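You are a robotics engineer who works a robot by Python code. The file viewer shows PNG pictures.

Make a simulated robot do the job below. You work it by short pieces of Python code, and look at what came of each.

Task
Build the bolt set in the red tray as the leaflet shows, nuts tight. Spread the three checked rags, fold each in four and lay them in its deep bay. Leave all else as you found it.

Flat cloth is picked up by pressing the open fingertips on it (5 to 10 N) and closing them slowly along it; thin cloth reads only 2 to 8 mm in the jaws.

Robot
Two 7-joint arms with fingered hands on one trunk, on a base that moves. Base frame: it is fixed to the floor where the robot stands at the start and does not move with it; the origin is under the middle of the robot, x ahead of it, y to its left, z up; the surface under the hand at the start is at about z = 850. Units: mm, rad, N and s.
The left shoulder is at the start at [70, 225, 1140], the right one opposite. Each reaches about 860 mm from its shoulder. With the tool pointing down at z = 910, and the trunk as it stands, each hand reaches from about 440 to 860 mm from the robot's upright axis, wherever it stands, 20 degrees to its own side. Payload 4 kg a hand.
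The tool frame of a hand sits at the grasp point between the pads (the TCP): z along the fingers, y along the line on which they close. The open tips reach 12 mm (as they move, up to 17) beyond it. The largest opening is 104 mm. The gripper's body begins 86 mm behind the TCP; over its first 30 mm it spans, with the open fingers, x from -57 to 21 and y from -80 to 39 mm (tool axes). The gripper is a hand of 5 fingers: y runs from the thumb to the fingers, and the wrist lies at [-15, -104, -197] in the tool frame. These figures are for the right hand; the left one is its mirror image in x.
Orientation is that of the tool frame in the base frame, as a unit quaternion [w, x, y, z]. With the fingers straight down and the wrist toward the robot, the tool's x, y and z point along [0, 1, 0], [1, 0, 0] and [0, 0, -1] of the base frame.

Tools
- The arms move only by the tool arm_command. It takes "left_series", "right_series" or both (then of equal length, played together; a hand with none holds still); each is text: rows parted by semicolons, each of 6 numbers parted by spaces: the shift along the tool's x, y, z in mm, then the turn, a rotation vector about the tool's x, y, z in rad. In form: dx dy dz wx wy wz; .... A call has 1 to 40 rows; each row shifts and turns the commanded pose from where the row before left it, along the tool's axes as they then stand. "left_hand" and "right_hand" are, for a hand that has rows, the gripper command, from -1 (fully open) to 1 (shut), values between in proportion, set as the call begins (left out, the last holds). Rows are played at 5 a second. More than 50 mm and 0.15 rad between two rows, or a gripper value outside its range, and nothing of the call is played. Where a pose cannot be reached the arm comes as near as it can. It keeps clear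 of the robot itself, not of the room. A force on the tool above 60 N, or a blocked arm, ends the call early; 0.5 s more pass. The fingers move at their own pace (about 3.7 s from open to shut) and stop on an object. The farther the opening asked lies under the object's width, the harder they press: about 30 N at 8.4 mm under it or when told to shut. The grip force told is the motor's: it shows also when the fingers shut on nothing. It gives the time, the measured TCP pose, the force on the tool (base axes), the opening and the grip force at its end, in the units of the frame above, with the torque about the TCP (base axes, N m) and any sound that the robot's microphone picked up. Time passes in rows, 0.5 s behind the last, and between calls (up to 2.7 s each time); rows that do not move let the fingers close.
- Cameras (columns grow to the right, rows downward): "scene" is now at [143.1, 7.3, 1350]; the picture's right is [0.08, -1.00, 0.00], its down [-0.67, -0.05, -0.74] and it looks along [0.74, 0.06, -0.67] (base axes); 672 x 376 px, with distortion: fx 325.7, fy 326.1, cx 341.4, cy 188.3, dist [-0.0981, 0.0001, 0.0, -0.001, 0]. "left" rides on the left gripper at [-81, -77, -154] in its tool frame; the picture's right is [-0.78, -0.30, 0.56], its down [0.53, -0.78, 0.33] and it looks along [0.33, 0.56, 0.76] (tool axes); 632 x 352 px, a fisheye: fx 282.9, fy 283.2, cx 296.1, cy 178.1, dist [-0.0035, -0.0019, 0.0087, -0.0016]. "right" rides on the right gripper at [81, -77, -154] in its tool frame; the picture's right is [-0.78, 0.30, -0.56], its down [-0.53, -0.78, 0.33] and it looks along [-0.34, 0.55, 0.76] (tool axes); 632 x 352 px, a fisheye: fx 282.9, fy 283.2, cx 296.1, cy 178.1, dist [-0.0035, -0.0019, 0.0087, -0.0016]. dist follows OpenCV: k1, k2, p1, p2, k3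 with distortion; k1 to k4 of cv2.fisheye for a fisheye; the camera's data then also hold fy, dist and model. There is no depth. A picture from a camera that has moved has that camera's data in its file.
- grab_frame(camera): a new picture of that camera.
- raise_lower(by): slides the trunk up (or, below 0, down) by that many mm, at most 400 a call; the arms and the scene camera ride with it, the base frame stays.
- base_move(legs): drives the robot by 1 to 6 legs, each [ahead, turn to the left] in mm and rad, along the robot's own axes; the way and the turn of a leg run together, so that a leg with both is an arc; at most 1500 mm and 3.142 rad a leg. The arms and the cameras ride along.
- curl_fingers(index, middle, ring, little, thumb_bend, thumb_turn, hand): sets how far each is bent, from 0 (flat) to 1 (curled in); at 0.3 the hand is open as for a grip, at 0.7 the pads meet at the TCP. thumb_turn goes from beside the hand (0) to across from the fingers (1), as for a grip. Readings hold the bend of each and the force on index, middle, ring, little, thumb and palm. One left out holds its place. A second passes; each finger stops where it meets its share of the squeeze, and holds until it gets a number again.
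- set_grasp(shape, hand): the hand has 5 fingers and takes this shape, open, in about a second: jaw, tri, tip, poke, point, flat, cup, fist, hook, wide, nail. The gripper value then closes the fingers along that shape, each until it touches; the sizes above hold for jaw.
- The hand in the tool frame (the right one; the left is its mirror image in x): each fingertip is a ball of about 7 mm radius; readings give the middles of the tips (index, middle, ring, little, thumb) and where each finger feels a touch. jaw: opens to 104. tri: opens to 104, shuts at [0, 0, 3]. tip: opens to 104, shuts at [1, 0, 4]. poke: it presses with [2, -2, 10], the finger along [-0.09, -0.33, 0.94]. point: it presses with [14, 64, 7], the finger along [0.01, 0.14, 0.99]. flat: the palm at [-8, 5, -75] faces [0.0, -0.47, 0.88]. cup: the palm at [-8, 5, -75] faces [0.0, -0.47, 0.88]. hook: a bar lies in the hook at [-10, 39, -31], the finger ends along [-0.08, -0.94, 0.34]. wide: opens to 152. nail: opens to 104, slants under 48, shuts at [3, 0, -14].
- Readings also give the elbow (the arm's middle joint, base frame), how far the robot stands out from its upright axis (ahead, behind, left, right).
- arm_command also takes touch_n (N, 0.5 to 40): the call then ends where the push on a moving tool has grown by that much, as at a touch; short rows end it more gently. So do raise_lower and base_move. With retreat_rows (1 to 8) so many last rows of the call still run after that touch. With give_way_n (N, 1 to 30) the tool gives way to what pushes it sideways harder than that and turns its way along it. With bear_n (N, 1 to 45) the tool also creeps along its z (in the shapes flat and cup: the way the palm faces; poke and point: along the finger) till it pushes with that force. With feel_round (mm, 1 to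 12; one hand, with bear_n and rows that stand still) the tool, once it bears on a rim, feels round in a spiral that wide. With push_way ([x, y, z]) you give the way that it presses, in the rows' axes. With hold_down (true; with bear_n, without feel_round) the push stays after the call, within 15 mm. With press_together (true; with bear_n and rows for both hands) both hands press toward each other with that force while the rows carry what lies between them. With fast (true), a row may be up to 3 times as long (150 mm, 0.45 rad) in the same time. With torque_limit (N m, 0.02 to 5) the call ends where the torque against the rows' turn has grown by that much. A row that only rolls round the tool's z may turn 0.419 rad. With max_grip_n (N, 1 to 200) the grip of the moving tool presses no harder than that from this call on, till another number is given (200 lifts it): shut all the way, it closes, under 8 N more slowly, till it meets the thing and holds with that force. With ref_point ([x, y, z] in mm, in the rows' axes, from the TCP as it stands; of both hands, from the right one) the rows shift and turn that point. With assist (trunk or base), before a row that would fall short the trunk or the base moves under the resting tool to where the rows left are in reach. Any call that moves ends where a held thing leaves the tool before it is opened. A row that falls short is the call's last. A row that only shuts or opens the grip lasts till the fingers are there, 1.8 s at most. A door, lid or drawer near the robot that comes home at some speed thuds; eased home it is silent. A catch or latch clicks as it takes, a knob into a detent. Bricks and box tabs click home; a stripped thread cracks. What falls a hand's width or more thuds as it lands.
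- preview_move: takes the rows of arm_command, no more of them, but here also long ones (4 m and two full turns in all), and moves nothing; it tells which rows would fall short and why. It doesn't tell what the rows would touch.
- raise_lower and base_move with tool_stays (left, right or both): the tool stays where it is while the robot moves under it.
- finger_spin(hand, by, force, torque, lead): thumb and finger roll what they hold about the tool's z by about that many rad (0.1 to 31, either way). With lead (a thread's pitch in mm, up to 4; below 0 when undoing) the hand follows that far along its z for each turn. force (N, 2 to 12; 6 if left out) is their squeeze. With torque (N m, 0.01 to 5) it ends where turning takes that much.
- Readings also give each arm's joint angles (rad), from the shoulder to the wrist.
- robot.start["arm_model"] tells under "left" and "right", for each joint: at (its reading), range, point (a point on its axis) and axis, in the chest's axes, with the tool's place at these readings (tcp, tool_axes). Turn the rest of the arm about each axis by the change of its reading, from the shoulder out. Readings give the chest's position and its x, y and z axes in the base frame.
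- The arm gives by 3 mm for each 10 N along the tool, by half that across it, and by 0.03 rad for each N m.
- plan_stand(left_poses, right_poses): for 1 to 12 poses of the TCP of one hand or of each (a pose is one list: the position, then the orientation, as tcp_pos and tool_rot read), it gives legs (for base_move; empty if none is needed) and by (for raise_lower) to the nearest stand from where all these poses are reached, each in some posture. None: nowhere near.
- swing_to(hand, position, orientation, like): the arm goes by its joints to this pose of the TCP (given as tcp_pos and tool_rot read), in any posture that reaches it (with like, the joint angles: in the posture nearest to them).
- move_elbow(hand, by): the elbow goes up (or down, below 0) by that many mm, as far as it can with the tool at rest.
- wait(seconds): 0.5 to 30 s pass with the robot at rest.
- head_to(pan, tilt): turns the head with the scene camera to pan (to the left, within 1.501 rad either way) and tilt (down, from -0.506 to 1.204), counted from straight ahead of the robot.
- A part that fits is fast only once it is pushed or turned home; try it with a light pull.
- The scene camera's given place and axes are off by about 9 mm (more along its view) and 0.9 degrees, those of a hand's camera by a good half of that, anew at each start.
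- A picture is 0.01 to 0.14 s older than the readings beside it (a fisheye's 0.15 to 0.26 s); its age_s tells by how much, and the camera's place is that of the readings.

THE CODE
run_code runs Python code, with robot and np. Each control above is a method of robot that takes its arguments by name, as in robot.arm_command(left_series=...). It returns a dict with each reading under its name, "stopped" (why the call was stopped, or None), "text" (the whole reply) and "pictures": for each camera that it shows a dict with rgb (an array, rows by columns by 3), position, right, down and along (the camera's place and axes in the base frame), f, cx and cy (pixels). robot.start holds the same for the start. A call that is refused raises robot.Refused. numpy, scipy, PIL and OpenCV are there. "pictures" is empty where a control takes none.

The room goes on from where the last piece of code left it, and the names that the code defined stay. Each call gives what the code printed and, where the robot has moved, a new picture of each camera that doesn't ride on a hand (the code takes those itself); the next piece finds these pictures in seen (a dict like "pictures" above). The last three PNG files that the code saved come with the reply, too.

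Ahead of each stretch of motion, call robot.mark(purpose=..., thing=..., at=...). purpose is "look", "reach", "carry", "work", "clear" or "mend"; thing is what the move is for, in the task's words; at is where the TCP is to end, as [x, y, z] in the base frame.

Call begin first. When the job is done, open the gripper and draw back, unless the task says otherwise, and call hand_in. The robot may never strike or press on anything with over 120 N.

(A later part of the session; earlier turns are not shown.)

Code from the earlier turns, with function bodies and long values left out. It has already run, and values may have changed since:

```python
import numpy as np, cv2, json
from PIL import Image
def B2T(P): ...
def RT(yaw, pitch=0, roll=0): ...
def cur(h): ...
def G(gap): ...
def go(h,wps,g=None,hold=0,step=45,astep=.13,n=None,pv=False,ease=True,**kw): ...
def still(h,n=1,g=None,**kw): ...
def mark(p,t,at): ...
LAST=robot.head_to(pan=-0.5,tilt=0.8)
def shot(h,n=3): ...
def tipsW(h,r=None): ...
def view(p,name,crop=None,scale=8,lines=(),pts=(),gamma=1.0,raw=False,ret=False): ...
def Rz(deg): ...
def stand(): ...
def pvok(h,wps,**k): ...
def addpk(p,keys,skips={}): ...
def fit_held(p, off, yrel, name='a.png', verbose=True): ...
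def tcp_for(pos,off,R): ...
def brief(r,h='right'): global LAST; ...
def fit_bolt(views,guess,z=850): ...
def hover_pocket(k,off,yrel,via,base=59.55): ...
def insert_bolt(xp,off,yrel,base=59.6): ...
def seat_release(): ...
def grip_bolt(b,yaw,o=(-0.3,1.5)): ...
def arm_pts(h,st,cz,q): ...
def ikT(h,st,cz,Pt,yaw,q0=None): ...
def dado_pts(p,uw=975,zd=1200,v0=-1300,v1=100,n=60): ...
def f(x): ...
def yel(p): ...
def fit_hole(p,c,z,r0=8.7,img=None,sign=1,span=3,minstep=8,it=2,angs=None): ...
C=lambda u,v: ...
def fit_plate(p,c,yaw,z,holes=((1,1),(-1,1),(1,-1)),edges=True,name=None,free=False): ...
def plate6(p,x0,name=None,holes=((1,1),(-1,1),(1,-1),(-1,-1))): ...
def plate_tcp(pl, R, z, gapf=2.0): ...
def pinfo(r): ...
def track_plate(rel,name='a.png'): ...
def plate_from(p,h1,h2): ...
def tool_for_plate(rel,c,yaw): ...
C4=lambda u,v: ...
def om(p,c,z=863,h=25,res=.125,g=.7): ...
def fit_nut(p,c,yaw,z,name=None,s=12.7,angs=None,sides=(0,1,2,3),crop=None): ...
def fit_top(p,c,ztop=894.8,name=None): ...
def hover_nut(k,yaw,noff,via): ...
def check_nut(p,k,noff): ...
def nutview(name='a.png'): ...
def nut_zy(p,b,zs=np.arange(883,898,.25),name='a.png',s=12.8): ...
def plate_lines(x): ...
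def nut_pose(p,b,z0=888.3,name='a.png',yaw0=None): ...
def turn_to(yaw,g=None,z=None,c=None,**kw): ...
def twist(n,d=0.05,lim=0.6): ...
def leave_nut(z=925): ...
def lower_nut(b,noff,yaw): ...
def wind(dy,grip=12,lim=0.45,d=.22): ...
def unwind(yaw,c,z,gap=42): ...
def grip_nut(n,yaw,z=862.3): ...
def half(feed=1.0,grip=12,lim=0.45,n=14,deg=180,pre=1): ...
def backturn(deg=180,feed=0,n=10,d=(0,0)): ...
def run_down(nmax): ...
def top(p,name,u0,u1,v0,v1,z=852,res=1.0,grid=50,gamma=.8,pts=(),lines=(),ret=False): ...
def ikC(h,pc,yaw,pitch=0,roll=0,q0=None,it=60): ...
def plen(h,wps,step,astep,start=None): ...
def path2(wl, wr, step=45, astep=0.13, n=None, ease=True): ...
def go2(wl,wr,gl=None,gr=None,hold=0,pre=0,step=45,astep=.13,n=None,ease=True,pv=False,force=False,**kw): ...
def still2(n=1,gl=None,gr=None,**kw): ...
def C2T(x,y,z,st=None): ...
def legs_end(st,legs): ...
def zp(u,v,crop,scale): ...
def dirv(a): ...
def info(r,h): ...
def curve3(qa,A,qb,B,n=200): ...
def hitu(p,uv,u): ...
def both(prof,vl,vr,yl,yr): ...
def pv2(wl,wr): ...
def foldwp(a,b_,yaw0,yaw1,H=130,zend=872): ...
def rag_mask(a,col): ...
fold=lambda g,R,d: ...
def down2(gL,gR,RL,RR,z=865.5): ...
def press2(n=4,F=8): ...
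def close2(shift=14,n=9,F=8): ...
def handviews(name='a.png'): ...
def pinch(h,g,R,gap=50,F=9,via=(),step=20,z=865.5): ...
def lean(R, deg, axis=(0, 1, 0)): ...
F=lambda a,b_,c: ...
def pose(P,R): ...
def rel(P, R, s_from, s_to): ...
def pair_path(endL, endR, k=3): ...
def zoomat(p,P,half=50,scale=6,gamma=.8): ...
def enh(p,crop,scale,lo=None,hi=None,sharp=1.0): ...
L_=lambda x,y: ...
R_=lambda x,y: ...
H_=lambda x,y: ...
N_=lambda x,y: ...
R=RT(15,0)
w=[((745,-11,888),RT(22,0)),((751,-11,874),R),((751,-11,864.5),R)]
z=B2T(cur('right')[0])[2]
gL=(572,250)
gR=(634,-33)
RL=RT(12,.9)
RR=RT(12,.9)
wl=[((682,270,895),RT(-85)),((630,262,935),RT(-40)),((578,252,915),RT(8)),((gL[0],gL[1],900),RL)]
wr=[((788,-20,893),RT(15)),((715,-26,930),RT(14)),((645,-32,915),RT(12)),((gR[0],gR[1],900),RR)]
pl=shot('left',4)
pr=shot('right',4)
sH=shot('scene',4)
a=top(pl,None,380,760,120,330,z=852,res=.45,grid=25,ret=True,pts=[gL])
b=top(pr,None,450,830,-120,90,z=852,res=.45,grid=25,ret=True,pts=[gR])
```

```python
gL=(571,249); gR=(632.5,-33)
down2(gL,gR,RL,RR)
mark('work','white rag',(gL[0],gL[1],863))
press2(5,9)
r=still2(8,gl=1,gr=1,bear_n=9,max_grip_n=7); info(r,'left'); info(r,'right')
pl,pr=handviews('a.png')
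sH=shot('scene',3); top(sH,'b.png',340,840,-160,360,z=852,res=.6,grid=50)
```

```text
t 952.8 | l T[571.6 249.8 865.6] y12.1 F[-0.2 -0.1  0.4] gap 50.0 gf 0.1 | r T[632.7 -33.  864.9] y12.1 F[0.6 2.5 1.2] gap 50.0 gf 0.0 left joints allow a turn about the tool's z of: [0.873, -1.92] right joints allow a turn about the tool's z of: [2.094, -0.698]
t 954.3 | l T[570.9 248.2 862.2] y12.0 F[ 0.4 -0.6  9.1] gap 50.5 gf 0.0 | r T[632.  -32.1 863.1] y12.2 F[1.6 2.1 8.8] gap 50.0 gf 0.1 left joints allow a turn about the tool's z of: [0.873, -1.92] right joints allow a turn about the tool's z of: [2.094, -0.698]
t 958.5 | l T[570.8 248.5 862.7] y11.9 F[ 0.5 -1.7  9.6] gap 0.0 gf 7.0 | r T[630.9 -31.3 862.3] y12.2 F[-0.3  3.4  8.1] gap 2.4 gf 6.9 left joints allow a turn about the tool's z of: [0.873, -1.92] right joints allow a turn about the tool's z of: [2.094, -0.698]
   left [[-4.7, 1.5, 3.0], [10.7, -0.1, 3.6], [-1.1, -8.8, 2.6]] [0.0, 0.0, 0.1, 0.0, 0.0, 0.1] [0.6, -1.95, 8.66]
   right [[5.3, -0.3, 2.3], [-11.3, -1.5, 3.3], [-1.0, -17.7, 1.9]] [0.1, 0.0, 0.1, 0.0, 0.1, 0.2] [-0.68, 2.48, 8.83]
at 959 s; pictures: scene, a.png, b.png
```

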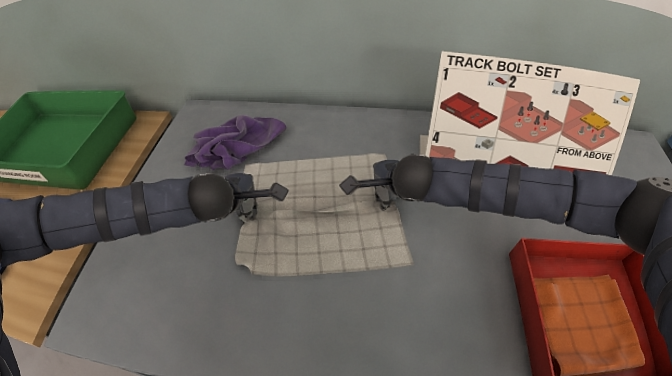

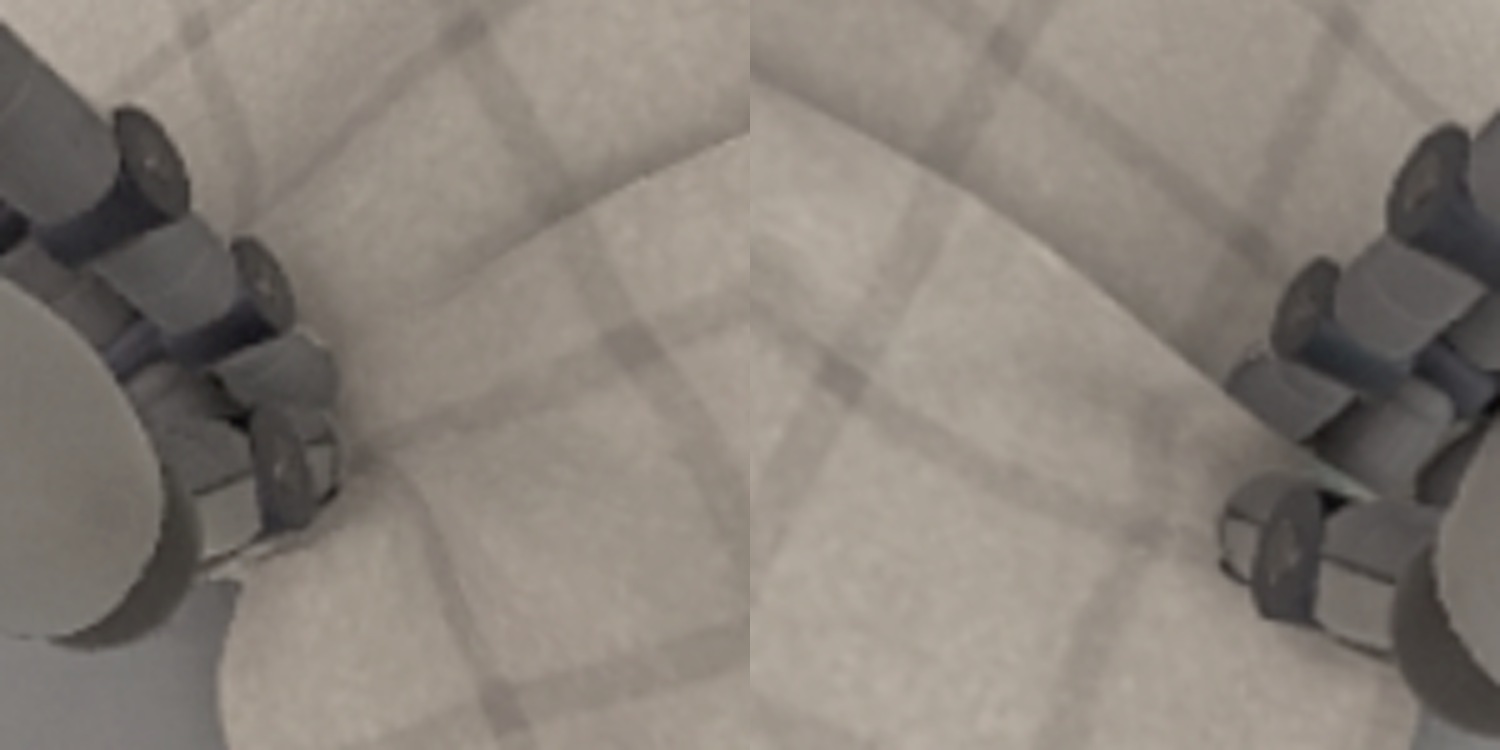

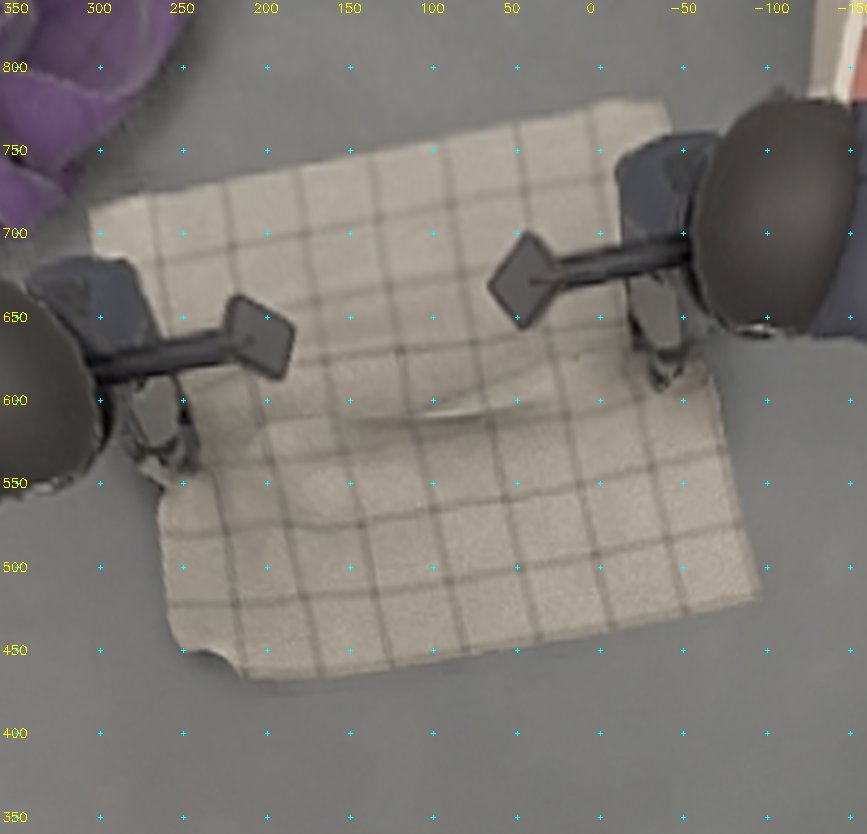

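```python
go('left',[((571,249,888),RL)],n=3,max_grip_n=20,g=1)
r=LAST; info(r,'left')
pl=shot('left',4); pr=shot('right',4)
Image.fromarray(np.hstack([view(pl,None,(250,150,400,300),5,gamma=.65,ret=True),zoomat(pr,(571,249,860),50,7.5)])).save('a.png')
sH=shot('scene',3); top(sH,'b.png',340,840,-160,360,z=852,res=.6,grid=50)
```

```text
t 960.2 | l T[571.4 249.5 882.3] y12.0 F[ 0.1 -0.3  0.7] gap 0.0 gf 3.2 left joints allow a turn about the tool's z of: [0.873, -1.92]
   left [[-6.9, 3.9, 5.4], [10.8, 0.2, 3.4], [-0.8, -3.5, 0.1]] [0.1, 0.1, 0.0, 0.0, 0.1, 0.0] None
right [ 536.34   30.18 1015.6 ] (0, 0)
at 960 s; pictures: scene, a.png, b.png
```

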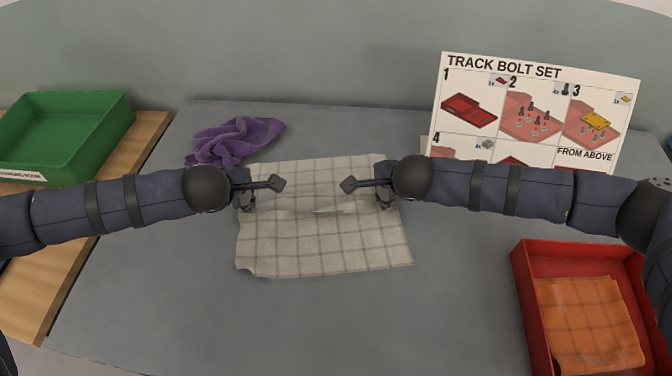

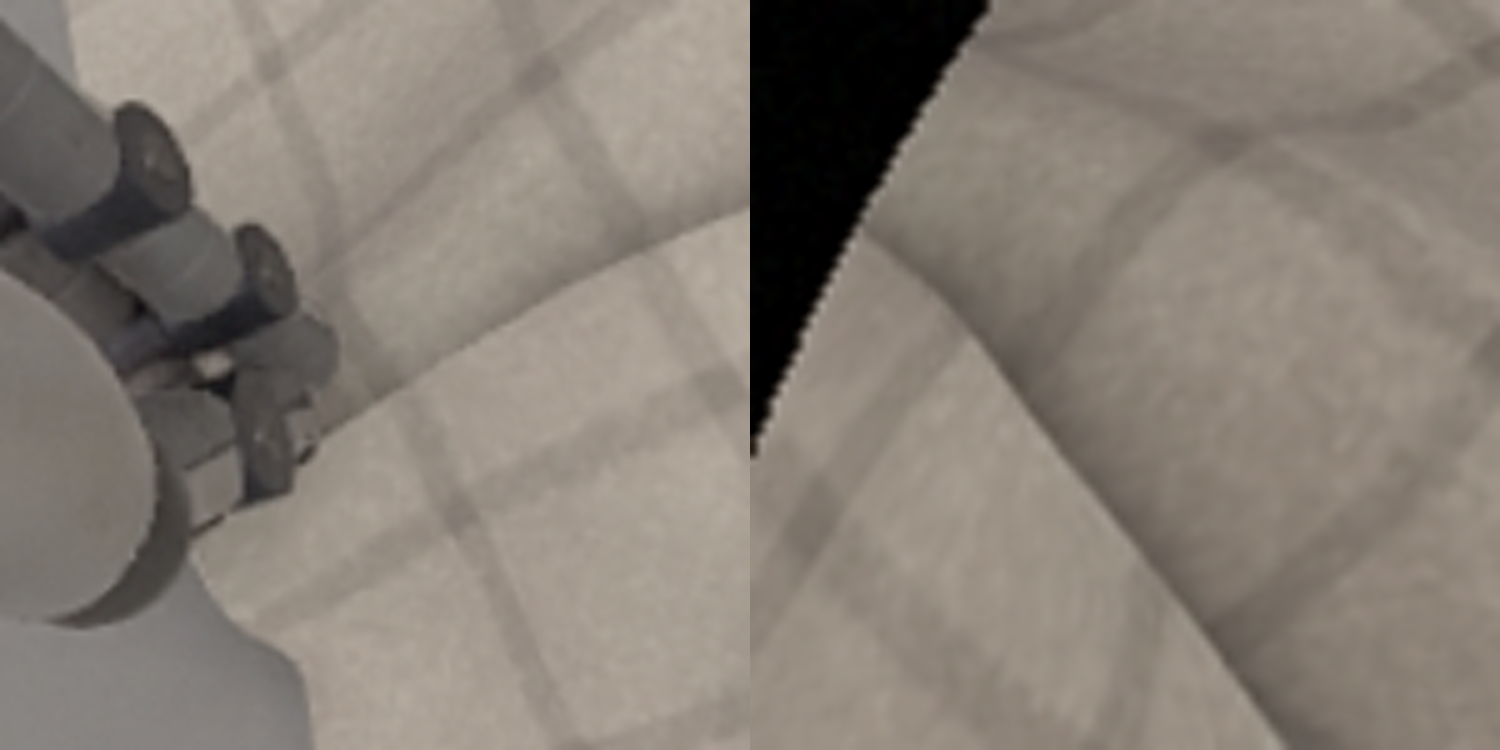

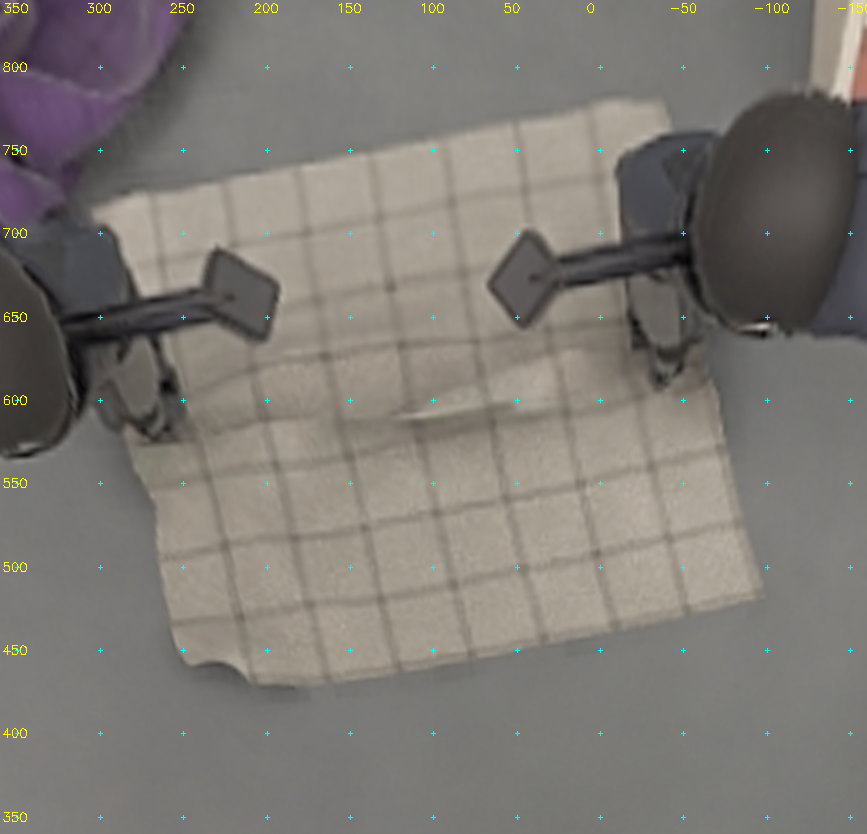

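```python
mark('mend','white rag',(574,246,863))
R=RT(12,.6); g=(574,246)
go('left',[((573,247,888),R)],g=G(42),n=4)
pl0=shot('left',3)
go('left',[((g[0],g[1],865.5),R)],step=12)
r=still('left',4,bear_n=9); print([B2T(t).round(1) for t in tipsW('left')[[0,1,4]]])
pl=shot('left',3)
Image.fromarray(np.hstack([view(p,None,(250,150,400,300),5,gamma=.65,ret=True) for p in (pl0,pl)])).save('a.png')
```

```text
t 961.3 | l T[573.2 247.6 888. ] y12.0 F[-0.6 -0.7  1.4] gap 42.3 gf 0.1 left joints allow a turn about the tool's z of: [0.873, -1.92]
t 962.4 | l T[574.2 245.8 865.6] y12.0 F[0.2 0.1 2.5] gap 42.5 gf 0.0 left joints allow a turn about the tool's z of: [0.873, -1.92]
t 963.5 | l T[574.8 245.5 862.2] y12.0 F[-0.1  0.8  8.7] gap 43.2 gf 0.0 left joints allow a turn about the tool's z of: [0.873, -1.92]
[array([603.1, 246.2, 858.6]), array([600.3, 261.4, 858.3]), array([546.3, 240. , 858.7])]
at 963 s; pictures: scene, a.png
```

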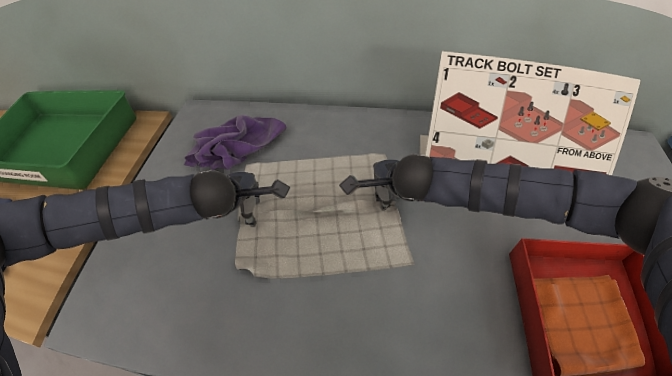

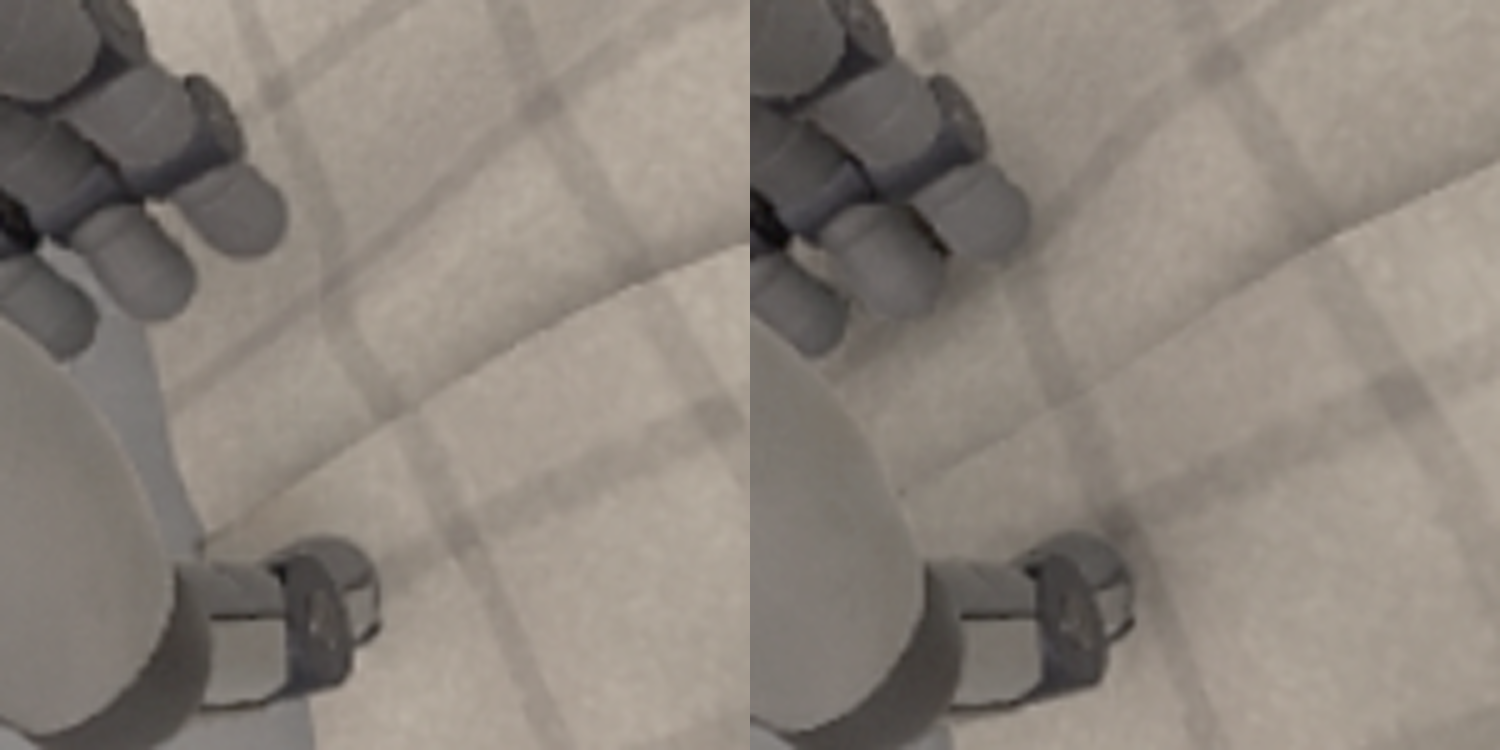

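```python
still('left',4,g=G(60),bear_n=8)
go('right',[((631,-30,890),RR),((629,-21,930),RR)],g=1,max_grip_n=20,step=16)
pl=shot('left',3); pr=shot('right',3)
Image.fromarray(np.hstack([view(pl,None,(240,110,440,310),3.75,gamma=.65,ret=True),view(pr,None,(40,0,392,352),2.13,gamma=.65,ret=True)[:750]])).save('a.png') if False else None
view(pl,'a.png',(220,60,560,330),3.5,gamma=.7)
sH=shot('scene',3); top(sH,'b.png',340,840,-160,360,z=852,res=.6,grid=50)
```

```text
t 965.2 | l T[575.4 245.  862. ] y12.0 F[1.5 1.2 8.1] gap 40.1 gf 1.4 left joints allow a turn about the tool's z of: [0.873, -1.92]
t 966.9 | r T[630.1 -22.5 925.3] y11.6 F[-1.2  1.7  0.2] gap 0.0 gf 19.8 right joints allow a turn about the tool's z of: [2.443, -2.443]
at 968 s; pictures: scene, a.png, b.png
```

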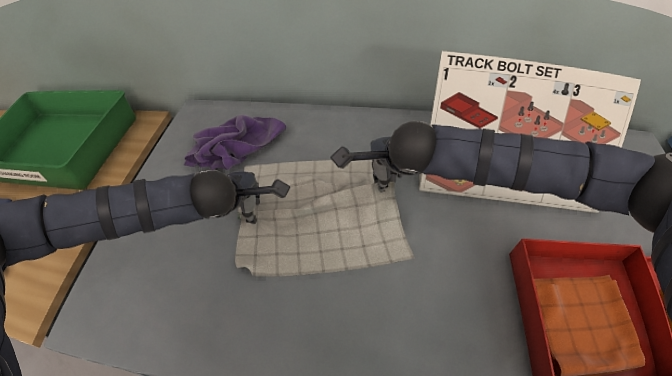

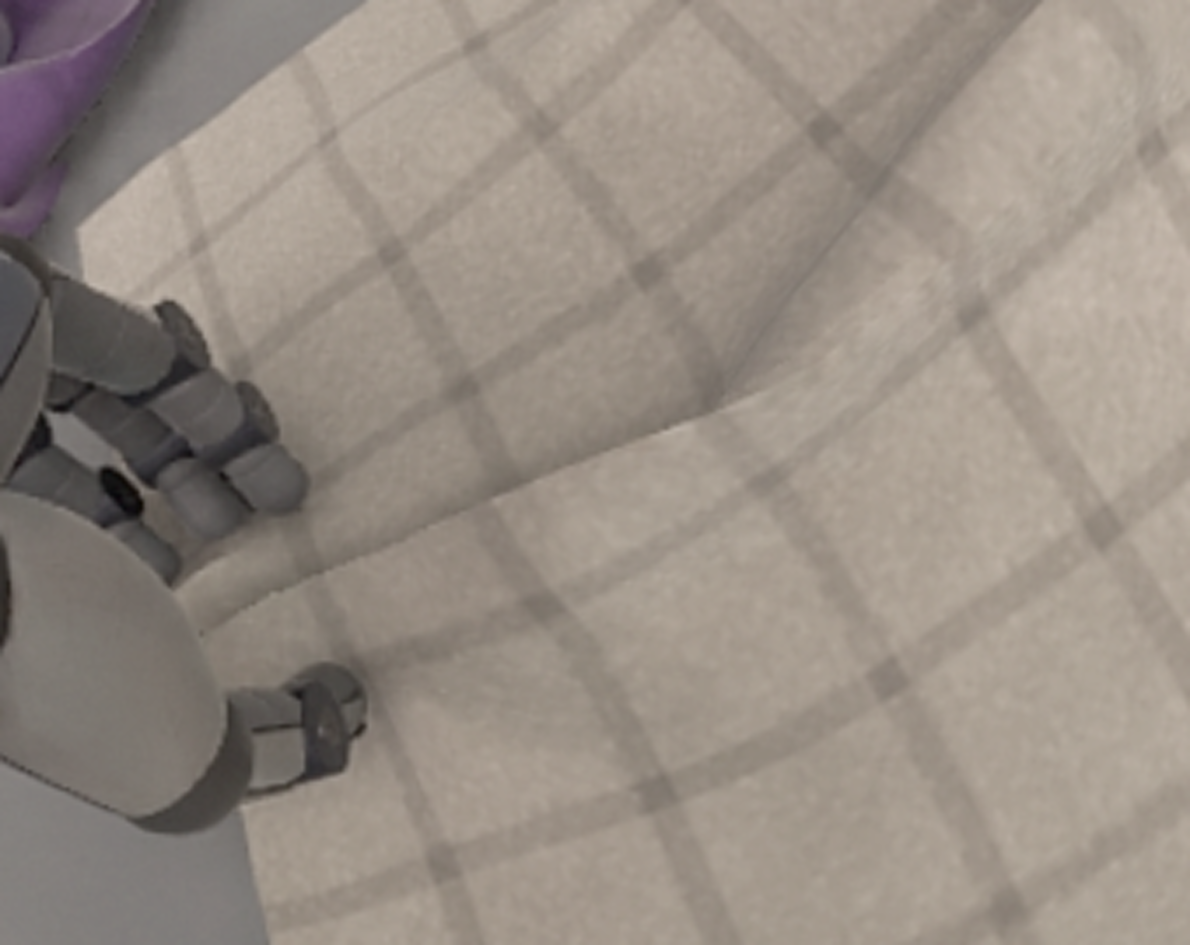

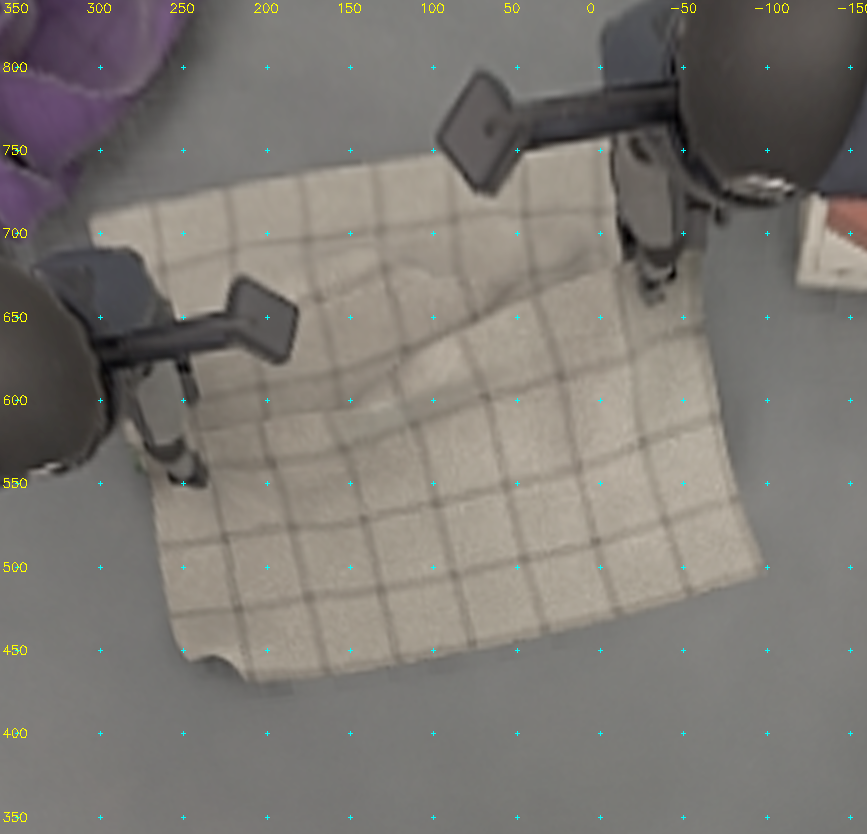

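```python
sH=shot('scene',12); pl=shot('left',8); pr=shot('right',8)
ims=[top(p,None,490,680,100,300,z=852,res=.4,grid=20,ret=True,gamma=1) for p in (sH,pl,pr)]
ims=[np.clip((i.astype(float)-90)*2.2,0,255).astype(np.uint8) for i in ims]
Image.fromarray(np.hstack(ims)).save('a.png')
print([B2T(p['position']) for p in (sH,pl,pr)])
view(pr,'b.png',None,2,gamma=.8)
```

```text
[array([ 193.42,    6.02, 1457.8 ]), array([ 516.5 ,  150.84, 1015.2 ]), array([ 536.54,   41.6 , 1078.3 ])]
at 969 s; pictures: a.png, b.png
```

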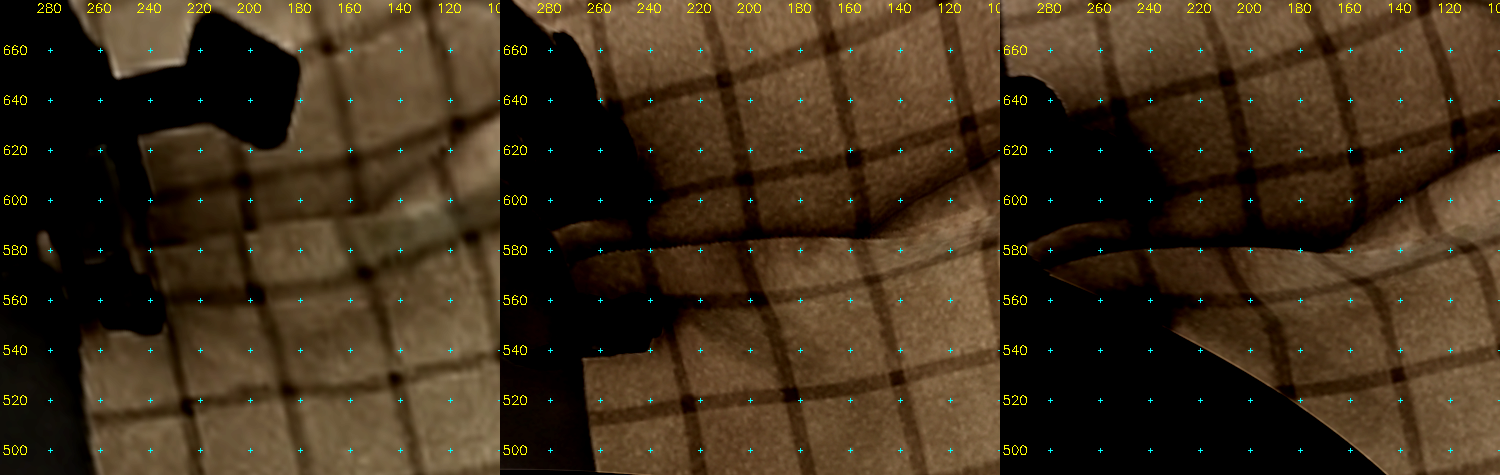

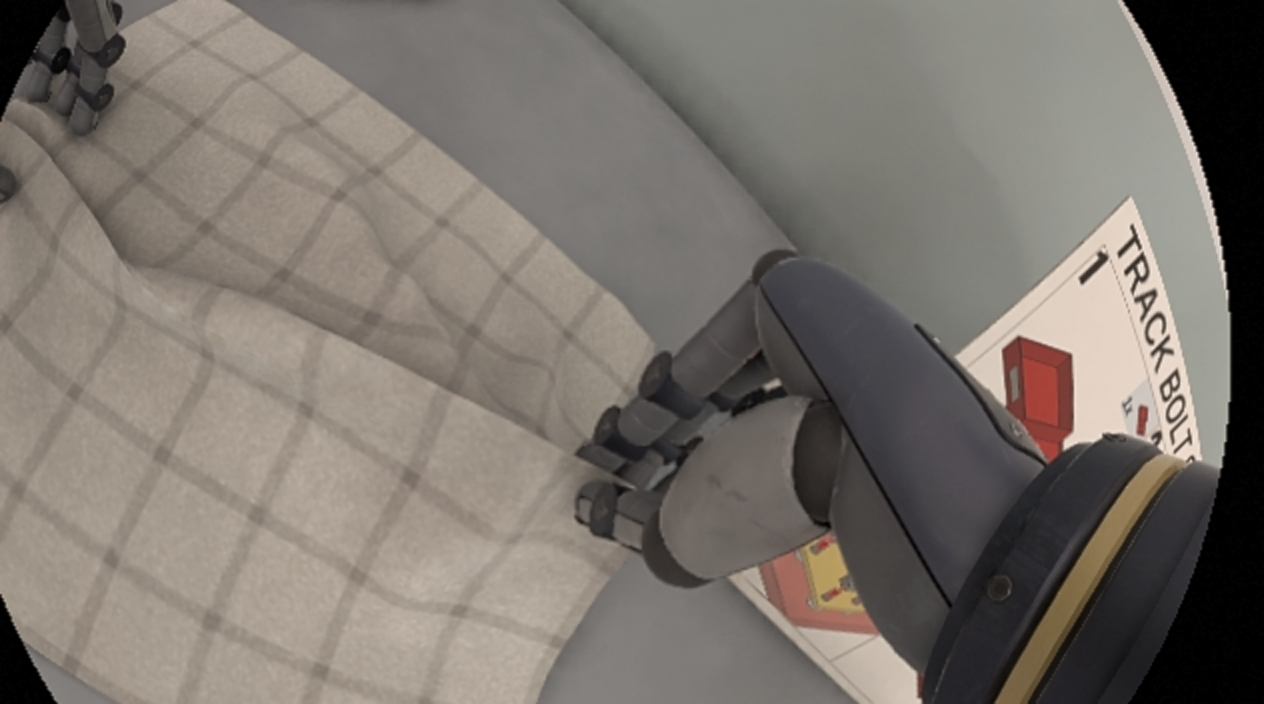

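```python
r=still('left',8,g=1,bear_n=9,max_grip_n=7); info(r,'left')
pl=shot('left',3); pr=shot('right',3)
Image.fromarray(np.hstack([view(pl,None,(250,150,400,300),5,gamma=.65,ret=True),view(pr,None,(0,0,150,150),5,gamma=.65,ret=True)])).save('a.png')
```

```text
t 970.9 | l T[576.3 245.  861.1] y12.0 F[1.2 1.4 9.3] gap 20.2 gf 7.0 left joints allow a turn about the tool's z of: [0.873, -1.92]
   left [[-5.7, 12.9, 3.2], [10.7, 17.6, 2.9], [-1.0, -9.5, 0.7]] [0.0, 0.2, 0.1, 0.0, 0.0, 0.0] [1.32, 0.75, 8.26]
at 971 s; pictures: scene, a.png
```

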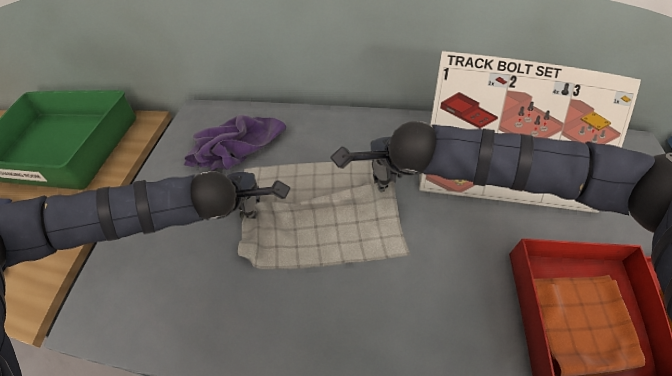

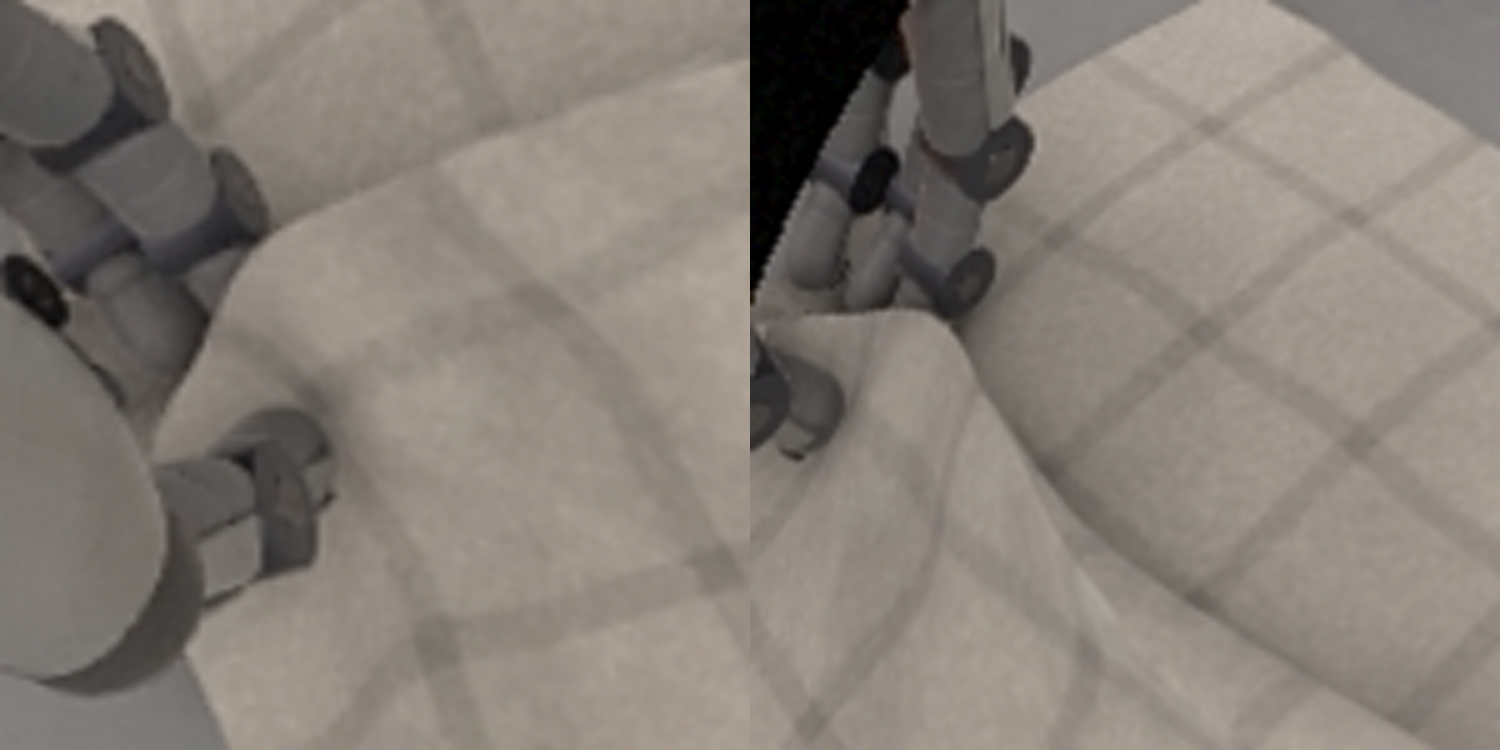

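```python
mark('work','white rag',(700,226,1065))
still('left',3,g=1,max_grip_n=20)
wl=[((578,245,900),RT(12)),((620,238,1000),RT(6)),((700,226,1065),RT(0))]
wr=[((630,-24,940),RT(12)),((652,-38,1010),RT(6)),((700,-52,1065),RT(0))]
go2(wl,wr,gl=1,gr=1,max_grip_n=20,step=22,hold=2)
sH=shot('scene',2); view(sH,'a.png',(150,40,520,300),3.5)
pl=shot('left',2); pr=shot('right',2)
Image.fromarray(np.vstack([view(pl,None,None,1.5,gamma=.8,ret=True),view(pr,None,None,1.5,gamma=.8,ret=True)])).save('b.png')
```

```text
t 972.2 | l T[576.  244.7 861.6] y11.9 F[ 0.6  0.4 10.7] gap 8.8 gf 20.4 left joints allow a turn about the tool's z of: [0.873, -1.92]
t 976.1 | l T[ 700.7  227.2 1059.2] y0.1 F[ 0.9 -0.6 -0.1] gap 1.2 gf 19.8 | r T[ 700.2  -51.8 1065.3] y0.0 F[-0.3  2.2  0.5] gap 0.0 gf 20.0 left joints allow a turn about the tool's z of: [2.094, -2.269] right joints allow a turn about the tool's z of: [1.745, -2.094]
at 977 s; pictures: scene, a.png, b.png
```

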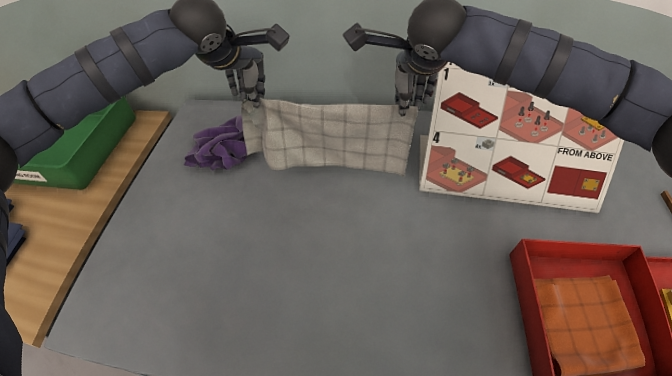

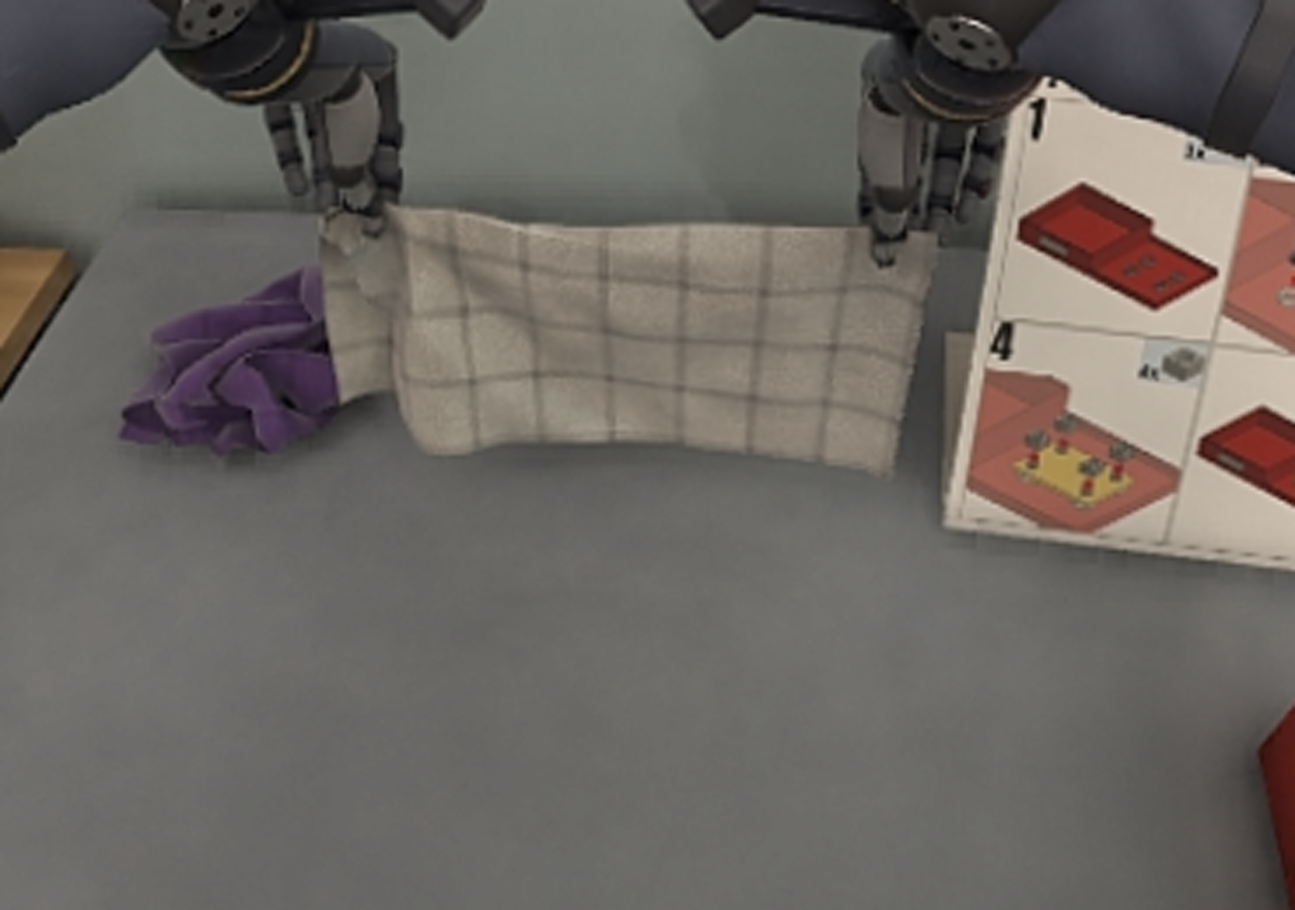

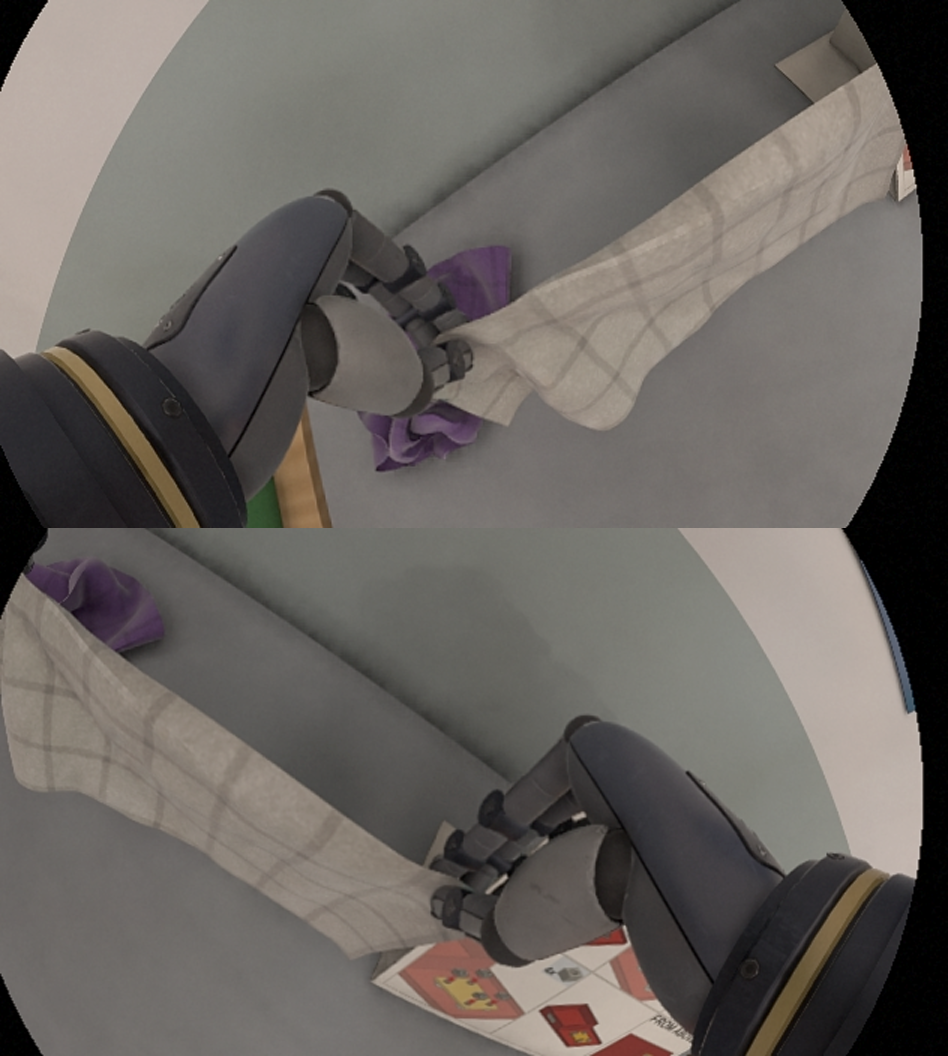

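```python
go2([((700,232,1065),RT(24))],[((700,-52,1065),RT(0))],step=10,astep=.09,hold=2)
sH=shot('scene',2); view(sH,'a.png',(150,40,520,300),3.5)
pl=shot('left',2); pr=shot('right',2)
Image.fromarray(np.vstack([view(pl,None,None,1.5,gamma=.8,ret=True),view(pr,None,None,1.5,gamma=.8,ret=True)])).save('b.png')
```

```text
t 981.1 | l T[ 699.8  231.6 1065.7] y24.0 F[ 0.  -1.   0.3] gap 1.2 gf 19.9 | r T[ 700.8  -51.2 1064.7] y-0.1 F[-0.7  3.4 -1.4] gap 0.0 gf 19.8 left joints allow a turn about the tool's z of: [2.443, -1.92] right joints allow a turn about the tool's z of: [1.745, -2.094]
at 982 s; pictures: scene, a.png, b.png
```

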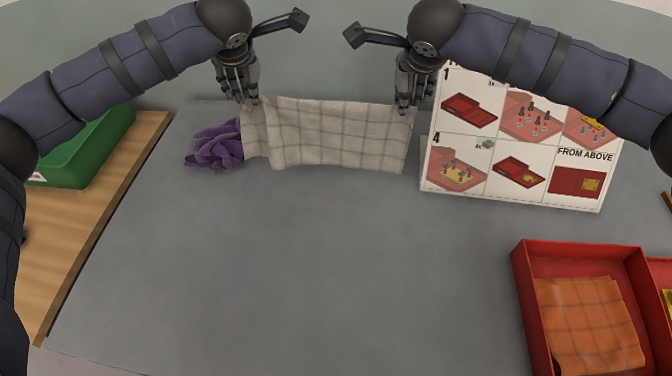

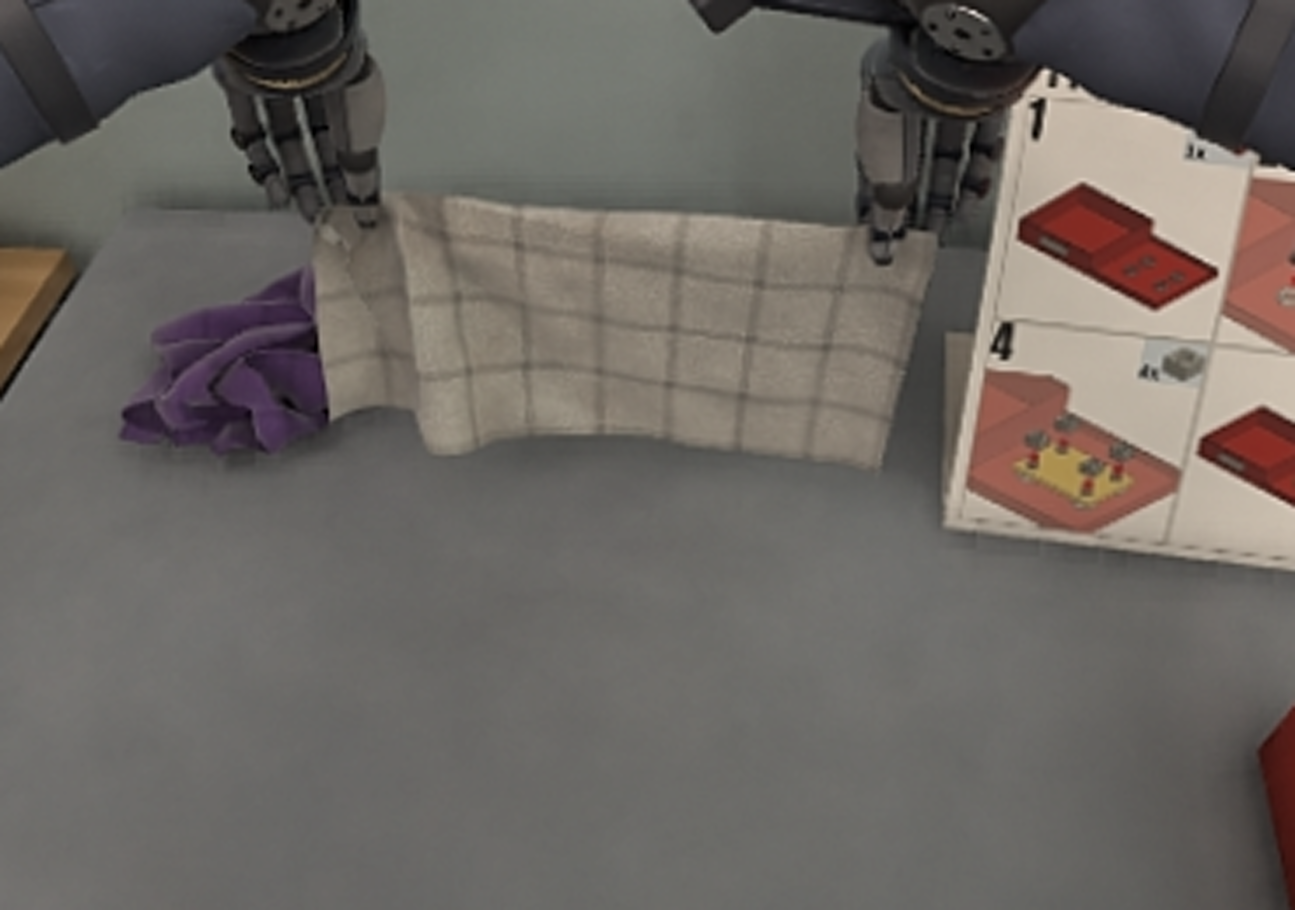

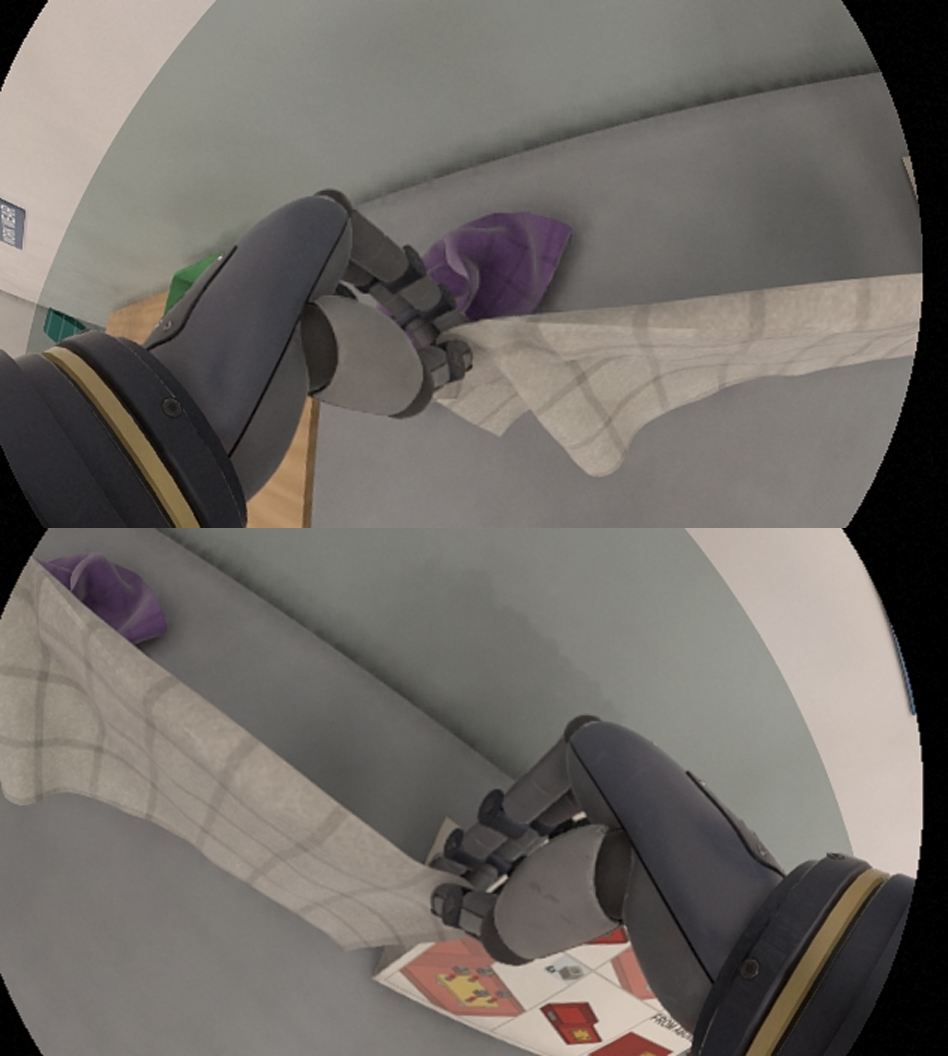

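```python
mark('work','white rag',(515,222,873))
prof=[(708,1035),(688,1003),(603,935),(540,890),(517,873)]
wl,wr=both(prof,[234,232,226,222,221],[-48,-50,-55,-59,-60],[20,16,10,6,5],0)
go2(wl,wr,step=24)
sH=shot('scene',3); top(sH,'a.png',380,800,-160,360,z=852,res=.52,grid=50)
pl=shot('left',2); pr=shot('right',2)
Image.fromarray(np.vstack([view(pl,None,None,1.5,gamma=.8,ret=True),view(pr,None,None,1.5,gamma=.8,ret=True)])).save('b.png')
```

```text
t 984.9 | l T[516.1 220.7 873.5] y5.4 F[-0.9 -0.4  3. ] gap 1.2 gf 20.5 | r T[516.8 -61.5 873.6] y0.0 F[0.4 3.3 3.8] gap 0.0 gf 19.9 left joints allow a turn about the tool's z of: [0.873, -1.745] right joints allow a turn about the tool's z of: [1.571, -1.222]
at 985 s; pictures: scene, a.png, b.png
```

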